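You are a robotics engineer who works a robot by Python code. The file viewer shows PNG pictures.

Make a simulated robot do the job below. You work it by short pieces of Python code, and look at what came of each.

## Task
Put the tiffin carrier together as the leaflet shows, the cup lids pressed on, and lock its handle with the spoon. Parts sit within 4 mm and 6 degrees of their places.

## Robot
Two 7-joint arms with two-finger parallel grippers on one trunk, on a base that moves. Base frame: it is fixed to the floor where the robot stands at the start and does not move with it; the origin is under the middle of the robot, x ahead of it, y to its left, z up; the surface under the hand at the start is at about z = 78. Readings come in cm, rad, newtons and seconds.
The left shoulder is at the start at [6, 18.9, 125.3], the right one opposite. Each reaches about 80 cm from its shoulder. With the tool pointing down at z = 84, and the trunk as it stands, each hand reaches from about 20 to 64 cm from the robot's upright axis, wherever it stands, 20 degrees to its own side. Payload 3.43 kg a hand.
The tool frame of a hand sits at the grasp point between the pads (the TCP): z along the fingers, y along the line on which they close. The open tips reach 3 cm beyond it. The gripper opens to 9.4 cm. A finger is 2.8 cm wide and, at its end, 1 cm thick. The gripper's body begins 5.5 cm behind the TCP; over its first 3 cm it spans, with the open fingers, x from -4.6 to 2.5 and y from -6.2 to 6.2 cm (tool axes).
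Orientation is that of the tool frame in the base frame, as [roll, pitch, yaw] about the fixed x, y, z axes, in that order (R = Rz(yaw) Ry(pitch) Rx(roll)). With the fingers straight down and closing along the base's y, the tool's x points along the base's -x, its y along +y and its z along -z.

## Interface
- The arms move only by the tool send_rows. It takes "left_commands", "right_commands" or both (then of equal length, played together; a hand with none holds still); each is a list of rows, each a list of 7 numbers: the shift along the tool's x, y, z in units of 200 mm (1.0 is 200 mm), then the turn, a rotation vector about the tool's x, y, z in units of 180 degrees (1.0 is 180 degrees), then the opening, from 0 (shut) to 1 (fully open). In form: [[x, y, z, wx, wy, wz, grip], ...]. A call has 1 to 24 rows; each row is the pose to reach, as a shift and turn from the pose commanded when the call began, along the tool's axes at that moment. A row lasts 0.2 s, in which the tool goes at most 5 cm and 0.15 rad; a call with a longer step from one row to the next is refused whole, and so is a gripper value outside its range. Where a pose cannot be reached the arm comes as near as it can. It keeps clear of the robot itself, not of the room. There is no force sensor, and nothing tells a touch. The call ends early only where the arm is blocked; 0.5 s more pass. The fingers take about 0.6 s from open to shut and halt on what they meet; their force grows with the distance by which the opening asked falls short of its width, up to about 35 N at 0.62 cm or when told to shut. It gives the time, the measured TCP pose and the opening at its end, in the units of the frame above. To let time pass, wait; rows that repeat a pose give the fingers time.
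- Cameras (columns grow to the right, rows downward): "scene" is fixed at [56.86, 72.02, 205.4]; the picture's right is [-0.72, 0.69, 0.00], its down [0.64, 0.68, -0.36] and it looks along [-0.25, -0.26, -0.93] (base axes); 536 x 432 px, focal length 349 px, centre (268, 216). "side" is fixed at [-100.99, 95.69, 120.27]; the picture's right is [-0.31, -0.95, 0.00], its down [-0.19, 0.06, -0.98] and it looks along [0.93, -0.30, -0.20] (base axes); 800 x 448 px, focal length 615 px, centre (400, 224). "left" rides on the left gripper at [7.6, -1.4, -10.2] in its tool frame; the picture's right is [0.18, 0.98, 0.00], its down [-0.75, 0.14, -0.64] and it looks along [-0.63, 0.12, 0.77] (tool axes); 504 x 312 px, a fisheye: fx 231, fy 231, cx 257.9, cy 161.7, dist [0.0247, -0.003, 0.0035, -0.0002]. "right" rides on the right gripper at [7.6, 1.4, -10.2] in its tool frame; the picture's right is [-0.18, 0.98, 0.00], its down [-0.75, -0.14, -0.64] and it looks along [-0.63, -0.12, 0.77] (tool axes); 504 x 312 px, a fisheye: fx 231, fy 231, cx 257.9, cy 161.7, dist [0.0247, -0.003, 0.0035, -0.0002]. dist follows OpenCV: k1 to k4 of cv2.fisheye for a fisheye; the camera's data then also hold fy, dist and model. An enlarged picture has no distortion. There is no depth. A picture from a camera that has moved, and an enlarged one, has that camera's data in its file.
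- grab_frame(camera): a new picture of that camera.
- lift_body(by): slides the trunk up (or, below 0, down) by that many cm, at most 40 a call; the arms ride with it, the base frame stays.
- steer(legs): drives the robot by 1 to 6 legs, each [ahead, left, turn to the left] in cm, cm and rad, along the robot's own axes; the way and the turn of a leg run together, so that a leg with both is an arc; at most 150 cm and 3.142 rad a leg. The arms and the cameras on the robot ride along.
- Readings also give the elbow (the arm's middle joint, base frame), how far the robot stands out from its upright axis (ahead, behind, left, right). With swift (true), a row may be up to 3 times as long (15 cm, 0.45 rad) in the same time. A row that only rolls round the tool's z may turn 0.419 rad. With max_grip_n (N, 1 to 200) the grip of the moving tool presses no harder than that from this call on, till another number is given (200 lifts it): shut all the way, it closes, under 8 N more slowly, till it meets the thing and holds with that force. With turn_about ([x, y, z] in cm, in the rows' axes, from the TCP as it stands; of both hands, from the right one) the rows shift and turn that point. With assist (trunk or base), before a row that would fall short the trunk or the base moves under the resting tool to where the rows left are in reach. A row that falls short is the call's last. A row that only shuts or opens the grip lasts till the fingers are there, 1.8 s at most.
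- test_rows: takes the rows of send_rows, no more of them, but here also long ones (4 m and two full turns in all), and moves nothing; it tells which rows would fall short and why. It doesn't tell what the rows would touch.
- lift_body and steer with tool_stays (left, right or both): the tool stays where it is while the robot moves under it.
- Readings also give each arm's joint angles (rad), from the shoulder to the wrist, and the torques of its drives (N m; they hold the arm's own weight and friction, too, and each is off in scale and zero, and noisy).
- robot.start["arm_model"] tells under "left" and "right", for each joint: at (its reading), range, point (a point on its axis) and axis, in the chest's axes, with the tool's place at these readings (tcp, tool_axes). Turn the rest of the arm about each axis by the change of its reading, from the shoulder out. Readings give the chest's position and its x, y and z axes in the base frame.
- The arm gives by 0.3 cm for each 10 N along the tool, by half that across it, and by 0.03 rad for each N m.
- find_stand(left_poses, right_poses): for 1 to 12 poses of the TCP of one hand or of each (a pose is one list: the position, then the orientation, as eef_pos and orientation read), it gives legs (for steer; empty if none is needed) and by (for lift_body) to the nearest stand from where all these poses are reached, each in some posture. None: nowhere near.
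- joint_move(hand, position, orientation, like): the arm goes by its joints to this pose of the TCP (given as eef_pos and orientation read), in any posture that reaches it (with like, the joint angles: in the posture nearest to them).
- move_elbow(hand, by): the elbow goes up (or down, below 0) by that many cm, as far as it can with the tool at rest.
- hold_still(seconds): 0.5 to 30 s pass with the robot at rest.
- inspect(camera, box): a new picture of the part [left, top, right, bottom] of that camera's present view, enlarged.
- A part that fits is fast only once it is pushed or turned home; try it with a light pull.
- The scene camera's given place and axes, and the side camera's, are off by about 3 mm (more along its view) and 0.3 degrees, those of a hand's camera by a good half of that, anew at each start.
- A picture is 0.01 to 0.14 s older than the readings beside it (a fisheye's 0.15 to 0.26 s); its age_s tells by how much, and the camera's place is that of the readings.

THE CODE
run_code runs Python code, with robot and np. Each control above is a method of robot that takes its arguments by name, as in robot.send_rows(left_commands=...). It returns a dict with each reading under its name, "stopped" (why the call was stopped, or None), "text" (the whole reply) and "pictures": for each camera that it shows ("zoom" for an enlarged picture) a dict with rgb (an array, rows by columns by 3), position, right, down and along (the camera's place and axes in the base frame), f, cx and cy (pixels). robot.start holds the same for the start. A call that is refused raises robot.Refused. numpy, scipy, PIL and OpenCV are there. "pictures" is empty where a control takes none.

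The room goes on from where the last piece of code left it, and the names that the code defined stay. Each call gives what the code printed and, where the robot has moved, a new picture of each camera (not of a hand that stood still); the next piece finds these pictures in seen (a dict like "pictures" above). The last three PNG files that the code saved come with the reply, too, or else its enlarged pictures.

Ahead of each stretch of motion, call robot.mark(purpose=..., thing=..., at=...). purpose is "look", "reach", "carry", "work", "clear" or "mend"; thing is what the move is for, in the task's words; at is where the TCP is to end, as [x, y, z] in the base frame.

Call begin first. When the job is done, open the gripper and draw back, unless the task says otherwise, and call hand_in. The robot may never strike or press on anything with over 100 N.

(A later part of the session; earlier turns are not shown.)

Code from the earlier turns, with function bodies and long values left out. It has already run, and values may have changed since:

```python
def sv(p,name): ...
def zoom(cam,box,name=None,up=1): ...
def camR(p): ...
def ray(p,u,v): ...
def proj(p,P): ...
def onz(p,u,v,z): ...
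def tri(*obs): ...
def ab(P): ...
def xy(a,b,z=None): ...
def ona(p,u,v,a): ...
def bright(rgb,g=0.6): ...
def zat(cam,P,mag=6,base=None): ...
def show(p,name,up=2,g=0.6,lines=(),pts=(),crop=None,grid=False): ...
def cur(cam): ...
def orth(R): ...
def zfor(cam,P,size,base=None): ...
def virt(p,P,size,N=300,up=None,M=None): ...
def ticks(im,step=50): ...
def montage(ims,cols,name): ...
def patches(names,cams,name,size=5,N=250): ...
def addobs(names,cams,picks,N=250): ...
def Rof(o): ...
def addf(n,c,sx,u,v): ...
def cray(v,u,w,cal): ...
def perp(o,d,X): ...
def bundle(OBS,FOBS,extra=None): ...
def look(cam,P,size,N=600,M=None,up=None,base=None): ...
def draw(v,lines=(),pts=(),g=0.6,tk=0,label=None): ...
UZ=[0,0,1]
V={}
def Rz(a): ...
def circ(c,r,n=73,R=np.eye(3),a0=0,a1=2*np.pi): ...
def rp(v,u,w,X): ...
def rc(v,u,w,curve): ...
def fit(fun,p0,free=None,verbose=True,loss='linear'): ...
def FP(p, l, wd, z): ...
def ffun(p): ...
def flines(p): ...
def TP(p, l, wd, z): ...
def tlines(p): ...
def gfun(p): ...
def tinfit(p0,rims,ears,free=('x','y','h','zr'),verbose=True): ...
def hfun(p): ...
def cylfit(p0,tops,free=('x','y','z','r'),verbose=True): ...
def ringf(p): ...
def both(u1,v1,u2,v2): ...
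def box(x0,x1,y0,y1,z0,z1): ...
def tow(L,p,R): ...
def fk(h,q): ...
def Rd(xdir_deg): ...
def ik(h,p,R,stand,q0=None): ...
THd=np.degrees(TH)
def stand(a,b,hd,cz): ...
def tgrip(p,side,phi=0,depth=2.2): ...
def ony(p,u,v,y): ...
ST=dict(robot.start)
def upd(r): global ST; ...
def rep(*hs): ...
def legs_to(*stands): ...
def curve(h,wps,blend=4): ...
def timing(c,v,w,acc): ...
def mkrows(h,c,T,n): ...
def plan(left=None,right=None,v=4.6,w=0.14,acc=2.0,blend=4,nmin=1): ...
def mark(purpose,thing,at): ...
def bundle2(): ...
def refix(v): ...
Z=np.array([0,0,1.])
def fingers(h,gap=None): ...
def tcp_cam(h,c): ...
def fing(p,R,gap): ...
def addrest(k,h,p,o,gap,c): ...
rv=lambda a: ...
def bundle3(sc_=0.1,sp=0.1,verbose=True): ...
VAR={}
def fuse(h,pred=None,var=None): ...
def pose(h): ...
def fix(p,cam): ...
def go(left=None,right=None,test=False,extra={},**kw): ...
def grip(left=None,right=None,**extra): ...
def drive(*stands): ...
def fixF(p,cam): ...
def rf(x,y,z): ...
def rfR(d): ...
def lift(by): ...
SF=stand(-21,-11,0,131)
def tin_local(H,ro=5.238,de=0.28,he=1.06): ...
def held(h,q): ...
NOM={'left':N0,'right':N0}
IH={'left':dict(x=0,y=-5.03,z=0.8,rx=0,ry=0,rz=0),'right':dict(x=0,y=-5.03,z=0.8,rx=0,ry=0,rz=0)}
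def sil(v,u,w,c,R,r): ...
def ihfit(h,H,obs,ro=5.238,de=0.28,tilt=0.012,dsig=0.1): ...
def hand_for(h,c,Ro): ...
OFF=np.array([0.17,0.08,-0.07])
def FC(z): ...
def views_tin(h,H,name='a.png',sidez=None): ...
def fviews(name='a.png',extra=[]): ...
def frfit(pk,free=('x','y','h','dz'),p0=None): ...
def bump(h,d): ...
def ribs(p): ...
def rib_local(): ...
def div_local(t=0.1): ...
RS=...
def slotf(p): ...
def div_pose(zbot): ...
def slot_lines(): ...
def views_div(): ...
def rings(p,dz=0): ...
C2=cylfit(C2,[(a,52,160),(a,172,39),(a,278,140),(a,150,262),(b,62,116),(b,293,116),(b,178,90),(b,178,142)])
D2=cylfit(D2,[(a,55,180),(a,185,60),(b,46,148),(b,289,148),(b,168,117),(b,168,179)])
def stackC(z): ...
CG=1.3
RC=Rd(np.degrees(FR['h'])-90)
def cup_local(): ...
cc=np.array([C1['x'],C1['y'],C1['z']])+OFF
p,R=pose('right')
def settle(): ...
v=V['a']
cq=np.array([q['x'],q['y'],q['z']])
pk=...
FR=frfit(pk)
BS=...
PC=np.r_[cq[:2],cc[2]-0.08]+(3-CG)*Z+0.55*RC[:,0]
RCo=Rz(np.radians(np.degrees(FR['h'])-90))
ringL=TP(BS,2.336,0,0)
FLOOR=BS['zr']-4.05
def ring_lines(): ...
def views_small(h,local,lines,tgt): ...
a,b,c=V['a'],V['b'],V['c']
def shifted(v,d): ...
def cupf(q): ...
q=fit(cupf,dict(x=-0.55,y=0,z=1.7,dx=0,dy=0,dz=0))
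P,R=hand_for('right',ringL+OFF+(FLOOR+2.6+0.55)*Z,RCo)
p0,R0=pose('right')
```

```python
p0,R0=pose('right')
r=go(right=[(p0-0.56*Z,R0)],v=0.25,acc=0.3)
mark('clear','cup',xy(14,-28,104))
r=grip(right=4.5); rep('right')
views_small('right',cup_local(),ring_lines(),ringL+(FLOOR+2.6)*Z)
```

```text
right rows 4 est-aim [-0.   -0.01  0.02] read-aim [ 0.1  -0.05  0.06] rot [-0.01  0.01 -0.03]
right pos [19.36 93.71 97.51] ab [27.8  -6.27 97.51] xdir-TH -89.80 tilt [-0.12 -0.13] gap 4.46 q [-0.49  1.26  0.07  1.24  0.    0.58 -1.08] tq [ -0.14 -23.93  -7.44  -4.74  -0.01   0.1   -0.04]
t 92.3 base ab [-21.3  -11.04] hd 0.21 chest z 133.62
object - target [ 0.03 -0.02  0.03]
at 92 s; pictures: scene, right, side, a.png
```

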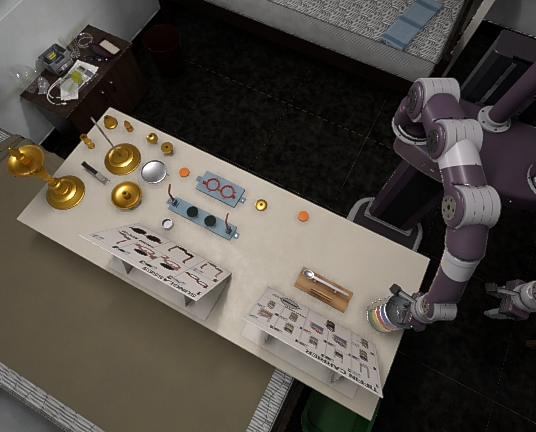

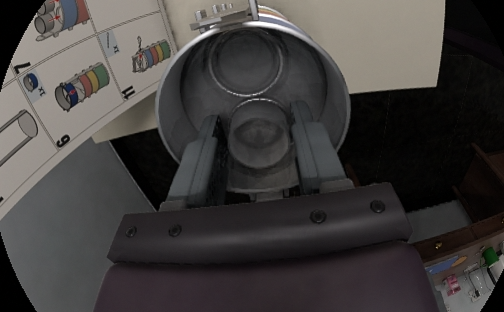

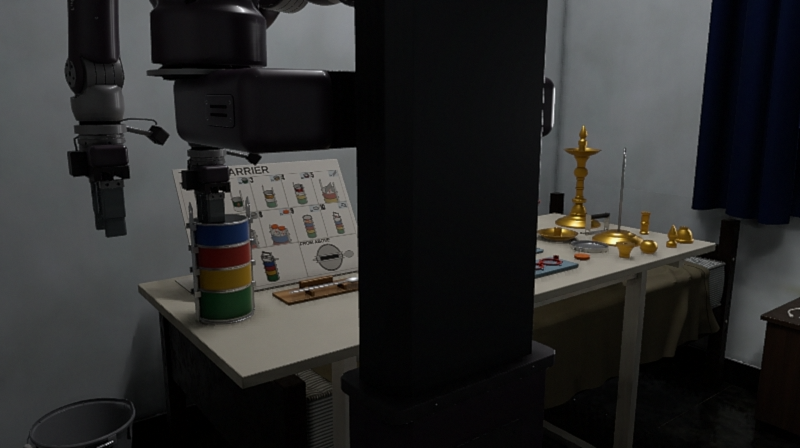

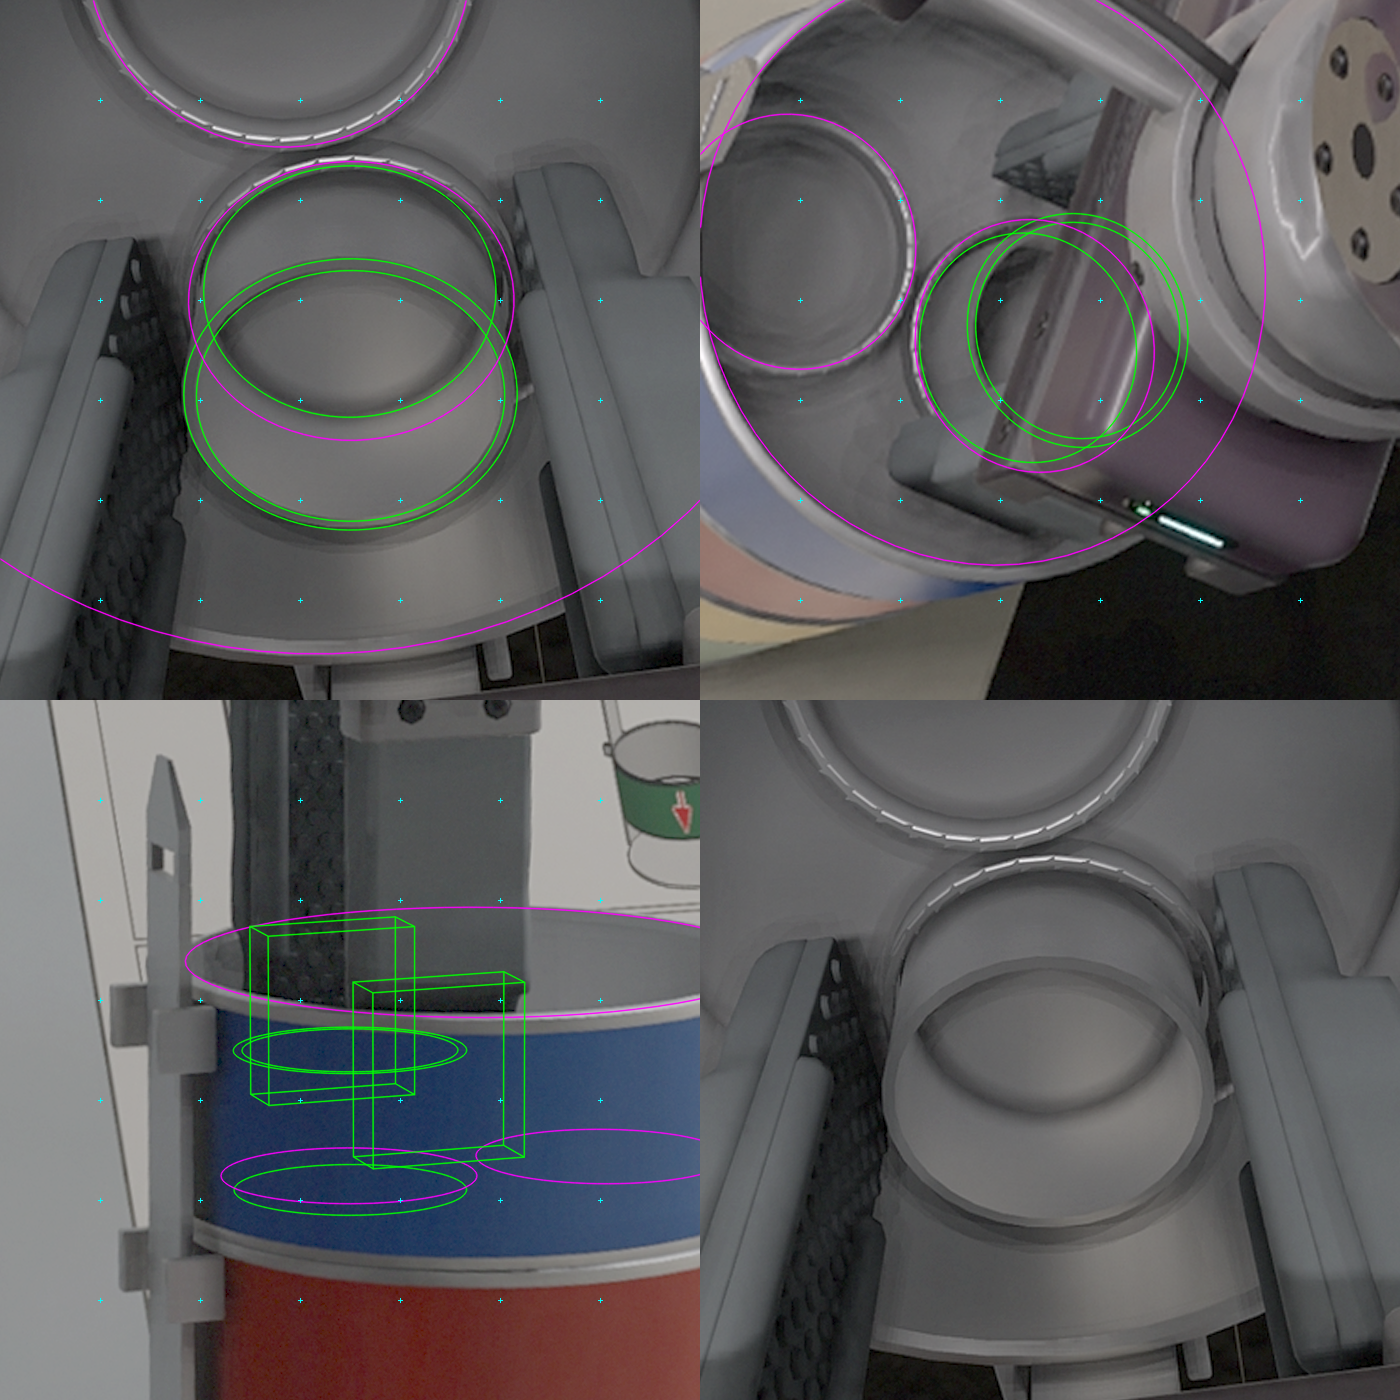

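```python
p0,R0=pose('right')
r=go(right=[(p0+8.5*Z,R0),(rf(30,-13,104),rfR(-90),5.8)],blend=3,v=[2.5,4.6]); rep('right')
S2=stand(-15.5,-88,-10,131)
mark('reach','second cup and cup lid',[C2['x'],C2['y'],82.3])
r=drive(stand(-21.5,-58,0,131),S2); rep()
V['rb']=look('scene',[FR['x'],FR['y'],96],14,700)
c2=np.array([C2['x'],C2['y'],C2['z']]); d2=np.array([D2['x'],D2['y'],D2['z']])
def lid_local(): return [circ([0,0,0],2.09,97),circ([0,0,-0.76],2.09,97)]
ims=[draw(V['rb'],tk=100)]
for cam,P,L in(('scene',c2,cup_local()),('scene',d2,lid_local()),('right',d2,lid_local())): ims.append(draw(look(cam,P,9,700),tow(L,P,np.eye(3))))
montage(ims,2,'a.png')
```

```text
right rows 11 est-aim [-0.04  0.02  0.02] read-aim [-0.09  0.09  0.06] rot [ 0.12 -0.06 -0.  ]
right pos [  6.8   70.97 104.02] ab [  8.72 -23.89 104.02] xdir-TH -89.79 tilt [0.06 0.12] gap 5.77 q [-0.23  0.35  0.71  2.08 -0.38 -0.   -0.96] tq [ -0.32 -13.34  -4.58  -2.22   0.03   0.16  -0.02]
t 95.2 base ab [-21.3  -11.04] hd 0.21 chest z 132.01
left pos [ 36.09  32.42 103.01] ab [ 24.39 -69.71 103.01] xdir-TH -99.70 tilt [-0.13 -0.21] gap 5.49 q [0.19 0.4  0.77 1.79 0.02 0.18 1.36] tq [  0.56 -11.47  -6.81  -1.51  -0.06  -0.11  -0.11]
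right pos [ 36.08  -5.97 103.98] ab [  12.28 -106.14  103.98] xdir-TH -99.87 tilt [0.07 0.12] gap 5.77 q [-0.23  0.35  0.71  2.08 -0.38 -0.   -0.96] tq [ -0.3  -13.46  -4.89  -1.54   0.02   0.03  -0.03]
t 100.1 base ab [-15.3  -87.91] hd -9.36 chest z 131.98
at 100 s; pictures: scene, right, left, side, a.png
```

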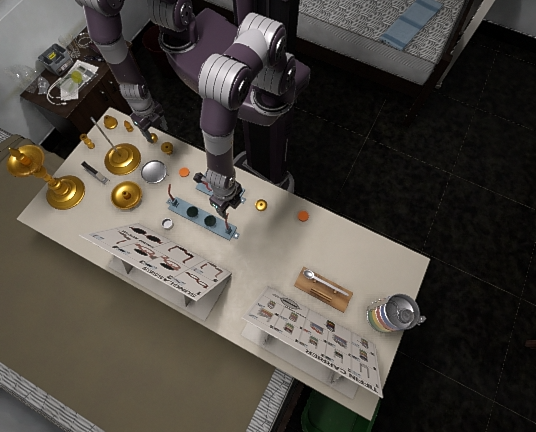

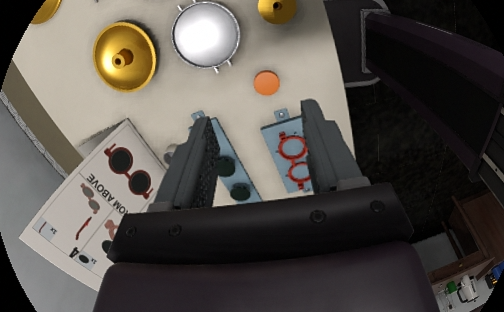

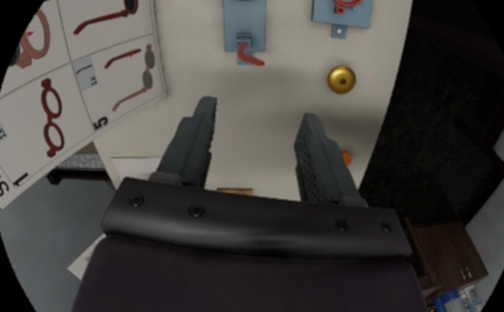

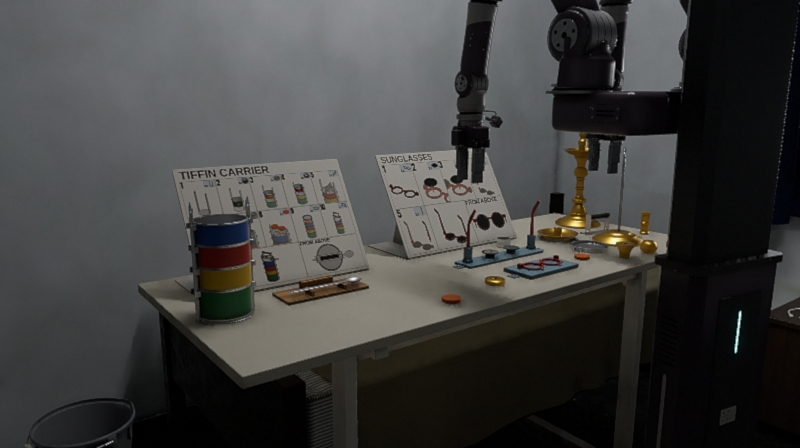

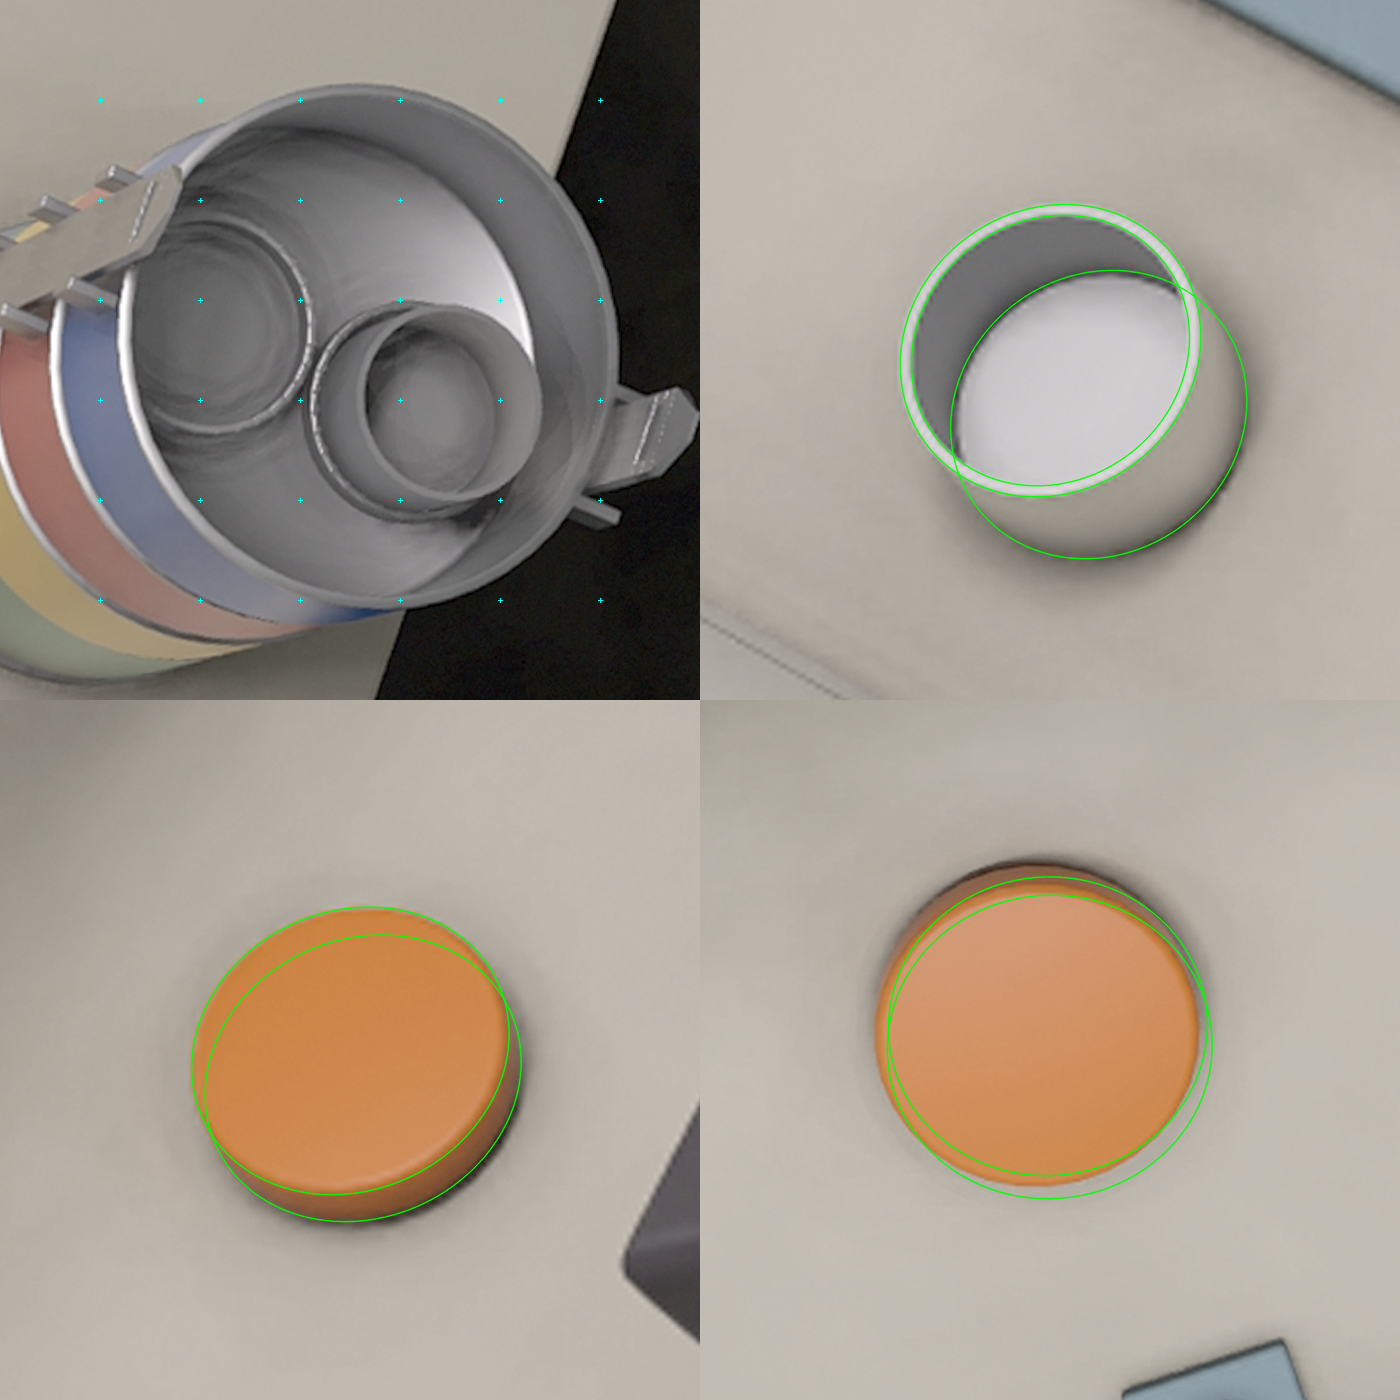

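```python
RL2=Rd(THd-94); RR2=Rd(THd-99)
PCl=c2+[0.1,0,0]+(3-CG)*Z-0.55*RL2[:,0]; LG=0.66
PDr=d2+[0.1,-0.05,0]+(3-LG)*Z+0.35*RR2[:,0]
mark('reach','second cup and cup lid',PCl)
r=go(left=[(PCl+16*Z,RL2,5.2),(PCl+4*Z,RL2),(PCl+2.3*Z,RL2)],right=[(PDr+12*Z,RR2,5.6),(PDr+3.5*Z,RR2),(PDr+1.7*Z,RR2)],blend=[6,0],v=[4.6,4.6,0.6]); rep()
V['a']=look('left',c2-Z,9,700); V['b']=look('right',d2,9,700)
p,R=pose('right'); V['c']=look('side',d2+0.5*Z,9,700,up=UZ); V['d']=look('side',c2+0.5*Z,9,700,up=UZ)
montage([draw(V['a'],tow(cup_local(),c2,np.eye(3))+fingers('left'),tk=100),draw(V['b'],tow(lid_local(),d2,np.eye(3))+fingers('right'),tk=100),draw(V['d'],tow(cup_local(),c2,np.eye(3))+fingers('left'),tk=100),draw(V['c'],tow(lid_local(),d2,np.eye(3))+fingers('right'),tk=100)],2,'a.png')
```

```text
left rows 13 est-aim [-0.01 -0.01 -0.01] read-aim [ 0.01 -0.11 -0.01] rot [ 0.1  -0.08 -0.03]
right rows 13 est-aim [ 0.05  0.03 -0.02] read-aim [ 0.07  0.02 -0.04] rot [ 0.15  0.02 -0.09]
left pos [53.39 13.67 84.57] ab [ 34.9  -92.94  84.57] xdir-TH -94.03 tilt [0.08 0.1 ] gap 5.2 q [-0.34  1.43  0.39  0.81 -0.    0.51  2.01] tq [  0.08 -17.49  -7.9   -3.02  -0.05  -0.13  -0.1 ]
right pos [34.95 -0.8  83.06] ab [  12.84 -100.87   83.06] xdir-TH -99.09 tilt [-0.02  0.15] gap 5.54 q [-0.43  0.82  1.37  0.95 -0.29 -0.   -0.87] tq [ -0.36 -15.56  -3.16  -1.68   0.03   0.15  -0.02]
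t 103.1 base ab [-15.3  -87.91] hd -9.36 chest z 132.12
at 103 s; pictures: scene, right, left, side, a.png
```

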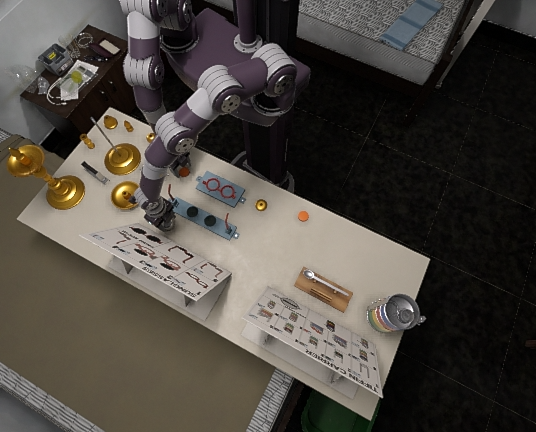

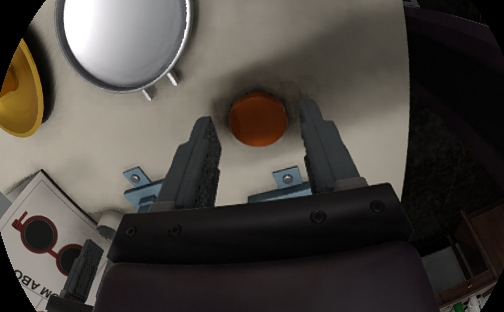

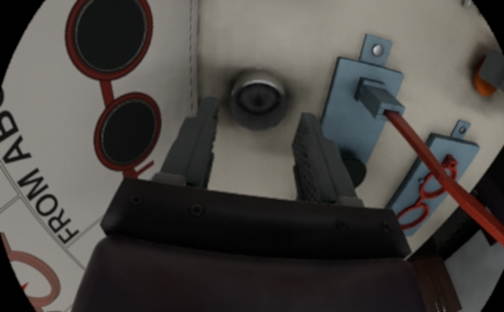

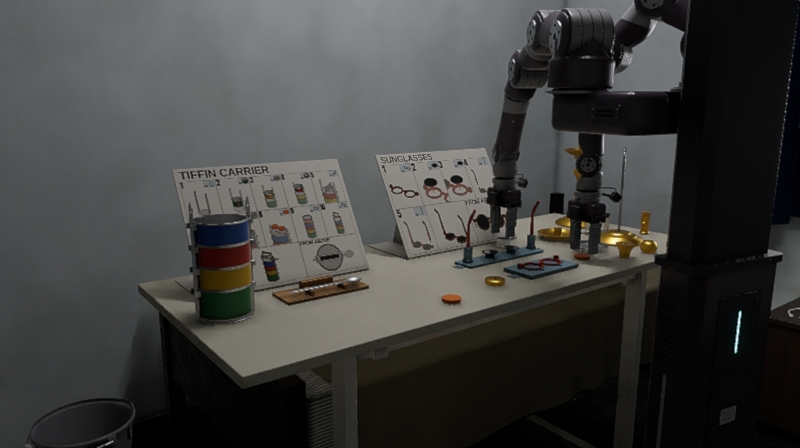

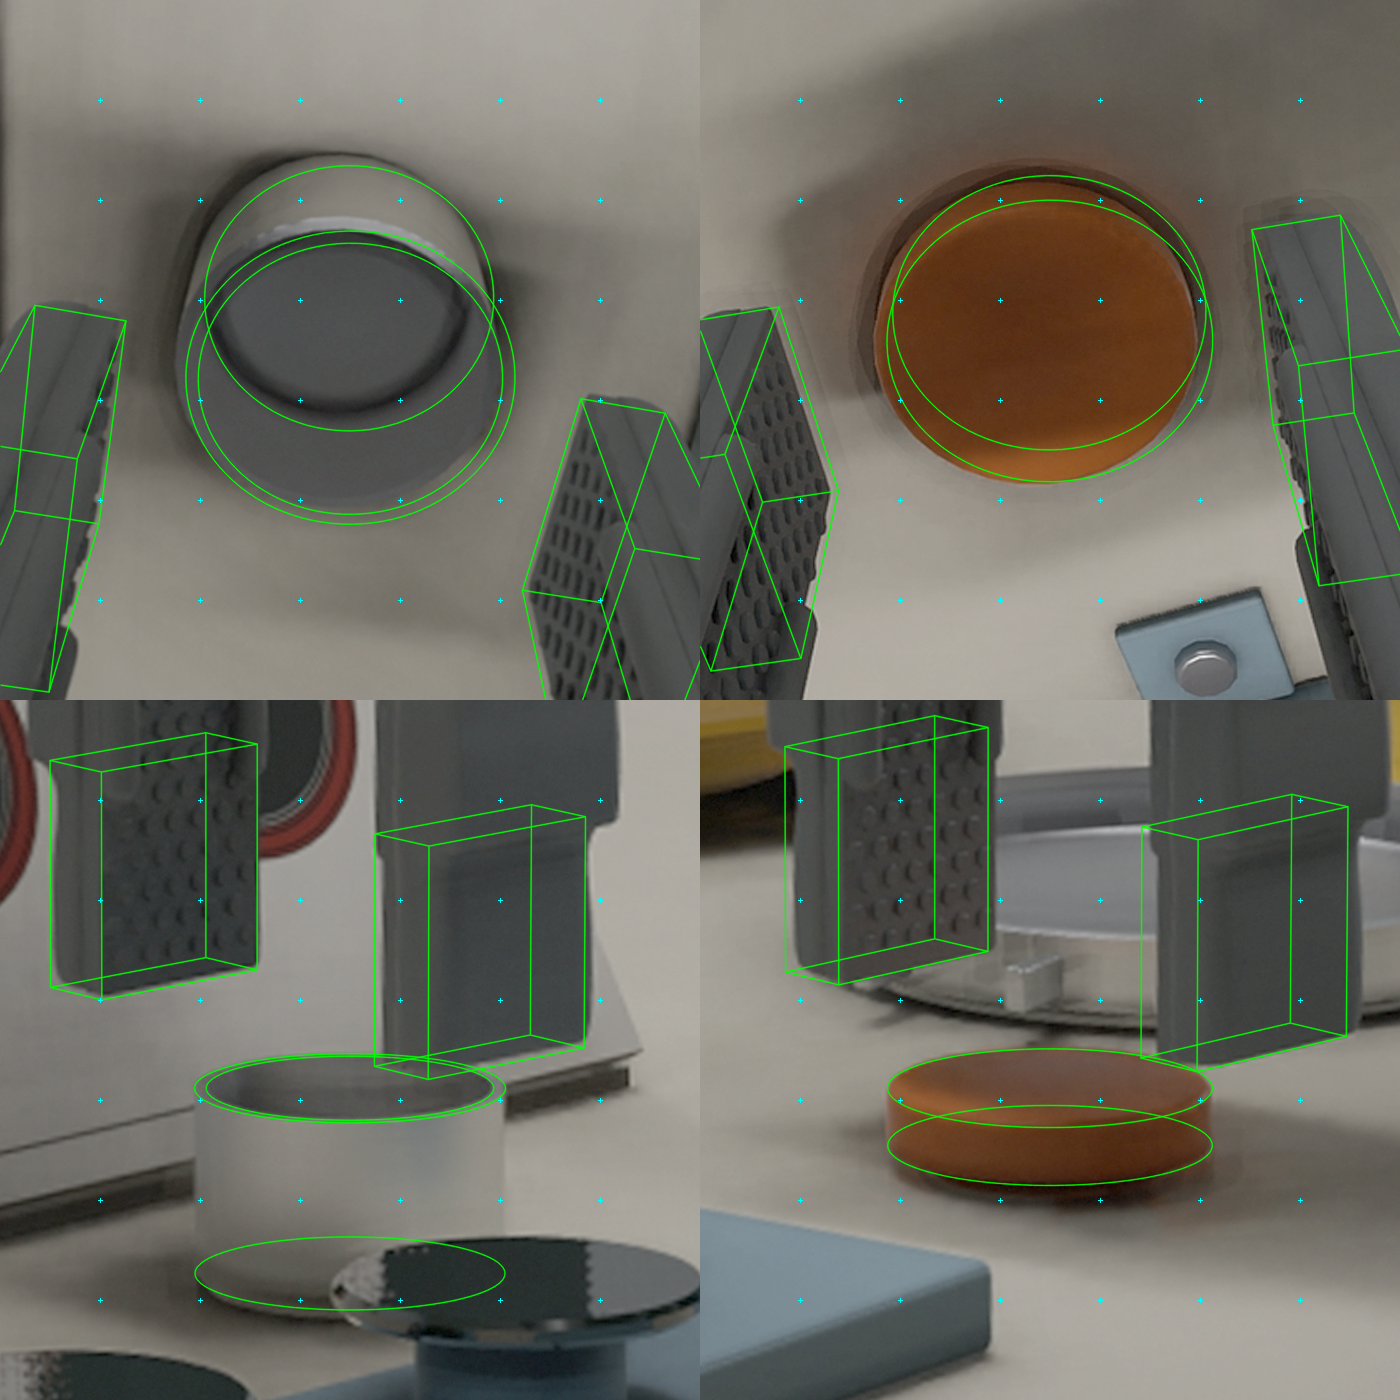

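```python
a,b=V['a'],V['b']
q=cylfit(dict(x=c2[0],y=c2[1],z=c2[2]-0.08,r=1.985),[(a,176,365),(a,503,365),(a,340,217),(a,340,511)],free=('x','y')); cq=np.array([q['x'],q['y'],q['z']])
q=fit(lambda p:[rc(b,u,w,circ([p['x'],p['y'],p['z']-dz],2.08,145)) for u,w,dz in[(174,342,0),(497,342,0),(335,484,0.03),(335,183,0.76)]],dict(x=d2[0],y=d2[1],z=d2[2]),free=('x','y')); dq=np.array([q['x'],q['y'],q['z']])
print(cq-c2,dq-d2)
PCl=cq+(3-CG)*Z-0.55*RL2[:,0]; PDr=dq+(3-LG)*Z+0.35*RR2[:,0]
r=go(left=[(PCl,RL2,4.7)],right=[(PDr,RR2,4.9)],v=0.9,acc=0.8); r=grip(left=0,right=0); rep()
NOM['left']=NOM['right']=np.diag([1.,-1,-1]); IH['left']=dict(x=0.55,y=0,z=3-CG,rx=0,ry=0,rz=0); IH['right']=dict(x=-0.35,y=0,z=3-LG,rx=0,ry=0,rz=0)
ims=[]
for h,L in(('left',cup_local()),('right',lid_local())):
    c,Ro=held(h,IH[h]); ims.append(draw(look(h,c,9,700),tow(L,c,Ro),tk=100)); ims.append(draw(look('side',c,9,700,up=UZ),tow(L,c,Ro)+fingers(h),tk=100))
montage(ims,2,'a.png')
```

```text
{'x': 53.607, 'y': 13.071, 'z': 80.501, 'r': 1.985} rms 0.008 max 0.012
[ 34.92 -93.58]
{'x': 34.919, 'y': -0.351, 'z': 79.038} rms 0.005 max 0.008
[ 0.17 -0.07 -0.08] [0.18 0.09 0.  ]
left rows 4 est-aim [0.03 0.04 0.06] read-aim [0.07 0.06 0.1 ] rot [ 0.01  0.07 -0.01]
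right rows 4 est-aim [-0.01  0.01 -0.02] read-aim [-0.07  0.02 -0.07] rot [-0.23  0.18 -0.13]
left pos [53.51 13.67 82.3 ] ab [ 35.01 -92.98  82.3 ] xdir-TH -94.01 tilt [-0.22 -0.01] gap 3.87 q [-0.34  1.54  0.34  0.72  0.    0.54  2.01] tq [  0.12 -17.14  -7.89  -3.29   0.    -0.12  -0.12]
right pos [35.   -0.64 81.4 ] ab [  12.94 -100.74   81.4 ] xdir-TH -99.13 tilt [-0.23 -0.14] gap 4.0 q [-0.43  0.92  1.33  0.89 -0.27  0.   -0.87] tq [  0.07 -14.57  -3.21  -1.59  -0.02   0.02  -0.04]
t 105.8 base ab [-15.31 -87.91] hd -9.36 chest z 132.12
at 106 s; pictures: scene, right, left, side, a.png
```

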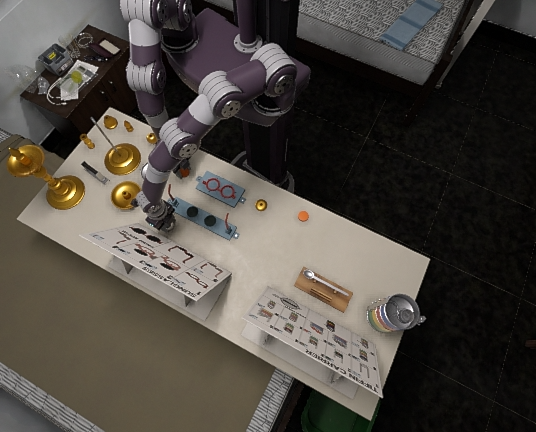

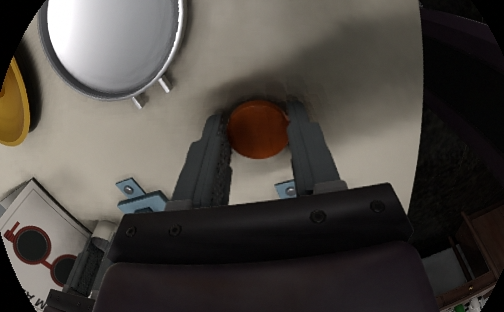

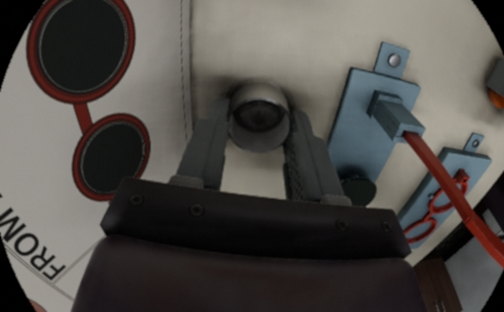

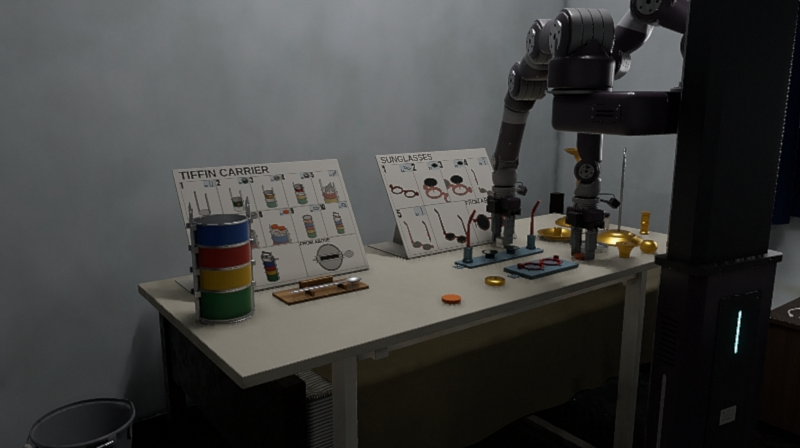

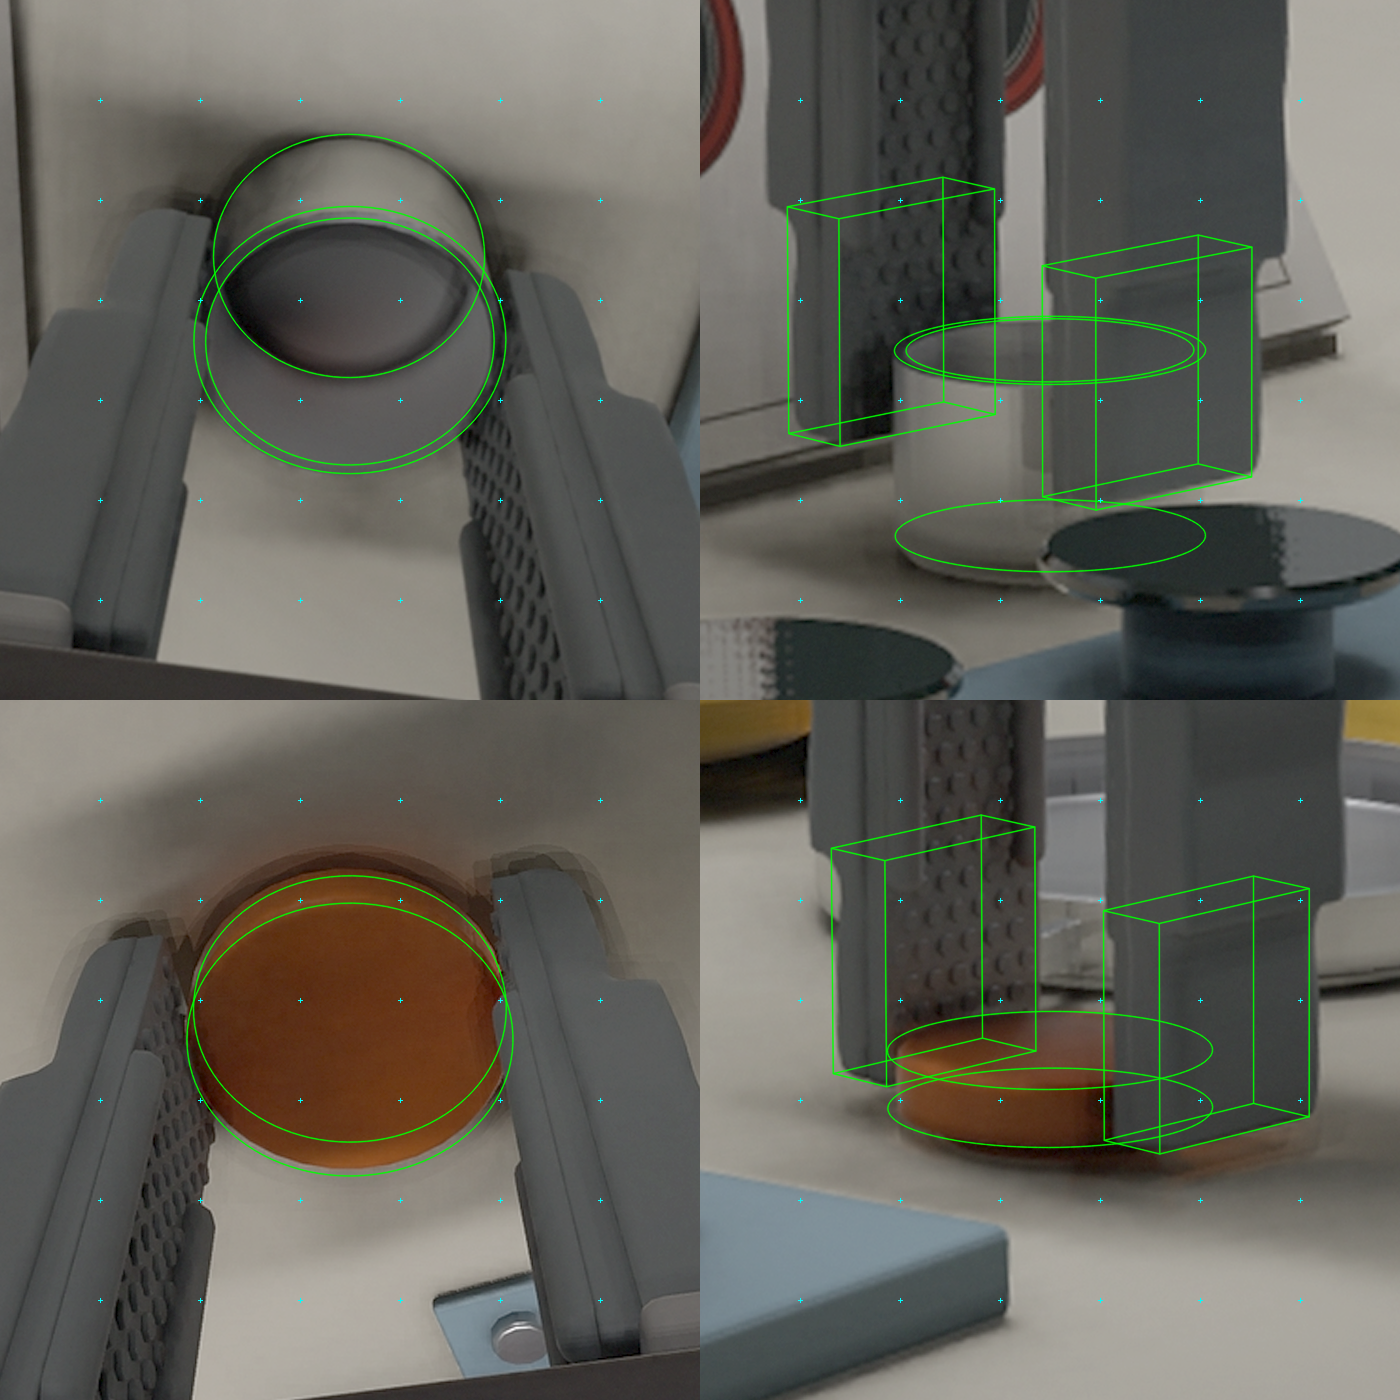

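```python
pl,Rl=pose('left');pr,Rr=pose('right')
mark('carry','second cup and cup lid',TP(BS,-2.336,0,97.6))
r=go(left=[(pl+17*Z,Rl),(rf(42,4,107.5),rfR(-90))],right=[(pr+12*Z,Rr),(rf(32,-21,104),rfR(-90))],blend=5)
r=drive(stand(-21.5,-58,0,131),SF); rep()
ims=[]
for h,L in(('left',cup_local()),('right',lid_local())):
    c,Ro=held(h,IH[h]); V['a',h]=look(h,c,7,700); ims.append(draw(V['a',h],tow(L,c,Ro),tk=100))
c,Ro=held('left',IH['left']); V['c']=look('side',c-Z,9,700,up=UZ); ims.append(draw(V['c'],[l-OFF for l in tow(cup_local(),c,Ro)+fingers('left')],tk=100,g=0.45))
V['d']=look('left',TP(BS,0,0,95),14,700); ims.append(draw(V['d'],[l+OFF for l in ring_lines()],tk=100))
montage(ims,2,'a.png')
```

```text
left rows 9 est-aim [-0.02  0.04 -0.03] read-aim [ 0.02 -0.02 -0.02] rot [ 0.09 -0.07  0.01]
right rows 9 est-aim [-0.18  0.13 -0.03] read-aim [-0.23  0.21  0.01] rot [-0.03 -0.32  0.28]
left pos [ 13.79  89.63 107.52] ab [ 21.23  -8.38 107.52] xdir-TH -89.77 tilt [0.08 0.27] gap 3.87 q [-0.39  0.48  0.61  1.58 -0.    0.48  1.97] tq [  0.64 -12.86  -8.45  -3.1   -0.09   0.05  -0.1 ]
right pos [ 12.04  62.8  103.97] ab [ 11.13 -33.29 103.97] xdir-TH -89.55 tilt [0.29 0.2 ] gap 4.0 q [ 0.07  0.42  0.62  2.1  -0.53  0.   -1.13] tq [ -0.23 -13.09  -5.04  -1.28  -0.04   0.02  -0.09]
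t 112.6 base ab [-20.78 -12.06] hd -0.48 chest z 132.03
at 113 s; pictures: scene, right, left, side, a.png
```

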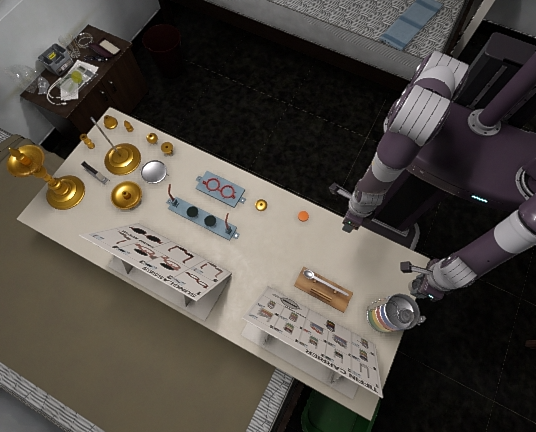

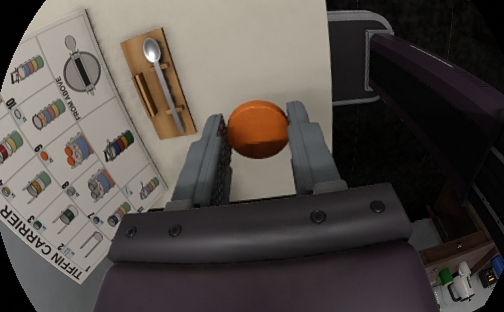

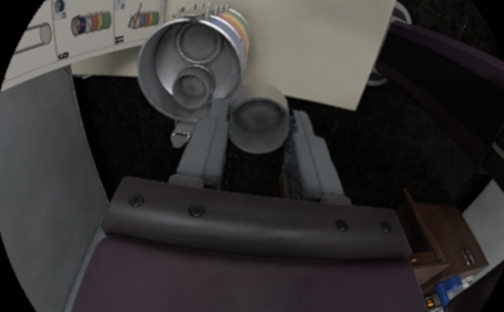

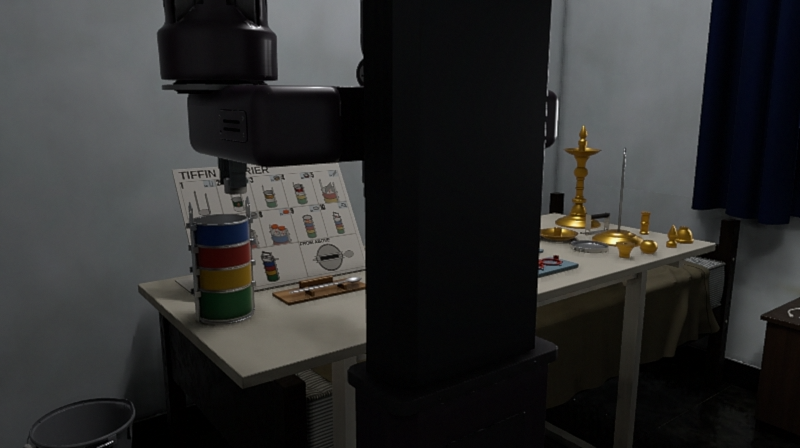

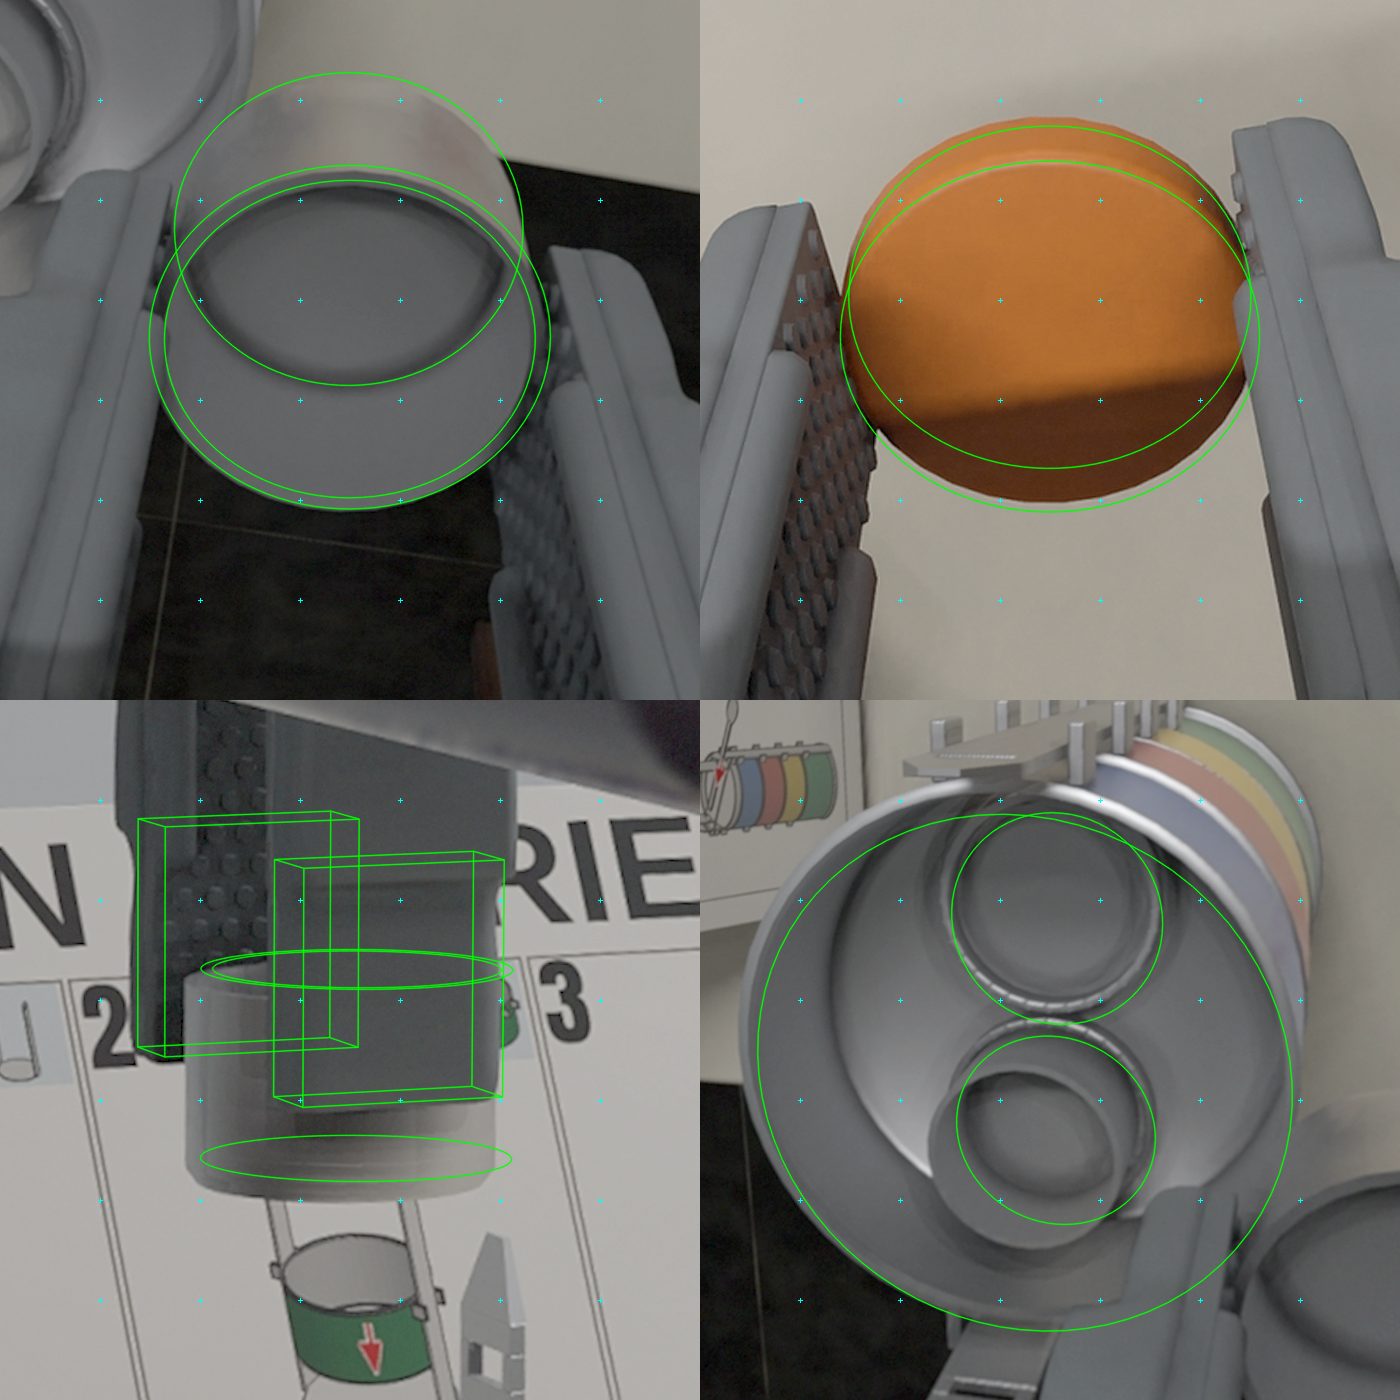

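```python
IH['left']['x']=0.51; IH['right']['x']=-0.25
bump('left',[-0.08,0.18,-0.05]); VAR['left']=0.006
ringR=TP(BS,-2.336,0,0)
P,R=hand_for('left',ringR+OFF+(FLOOR+2.6+0.9)*Z,RCo); p0,R0=pose('left')
mark('carry','second cup',P-0.9*Z)
r=go(left=[(np.r_[P[:2],105.5],R),(P+1.0*Z,R),(P,R)],blend=[2.5,0],v=[3,2.0,0.5]); settle(); rep('left')
views_small('left',cup_local(),ring_lines(),ringR+(FLOOR+2.6)*Z)
```

```text
left rows 9 est-aim [-0.01 -0.13  0.01] read-aim [ 0.09 -0.3  -0.02] rot [ 0.11 -0.07  0.09]
left pos [20.44 90.24 98.46] ab [27.73 -9.9  98.46] xdir-TH -89.78 tilt [0.07 0.11] gap 3.87 q [-0.37  0.9   0.52  1.2  -0.    0.52  1.95] tq [  0.31 -15.75  -8.98  -3.37   0.02   0.    -0.15]
t 115.3 base ab [-20.79 -12.06] hd -0.48 chest z 132.0
object - target [-0.01 -0.13  0.91]
at 115 s; pictures: scene, left, side, a.png
```

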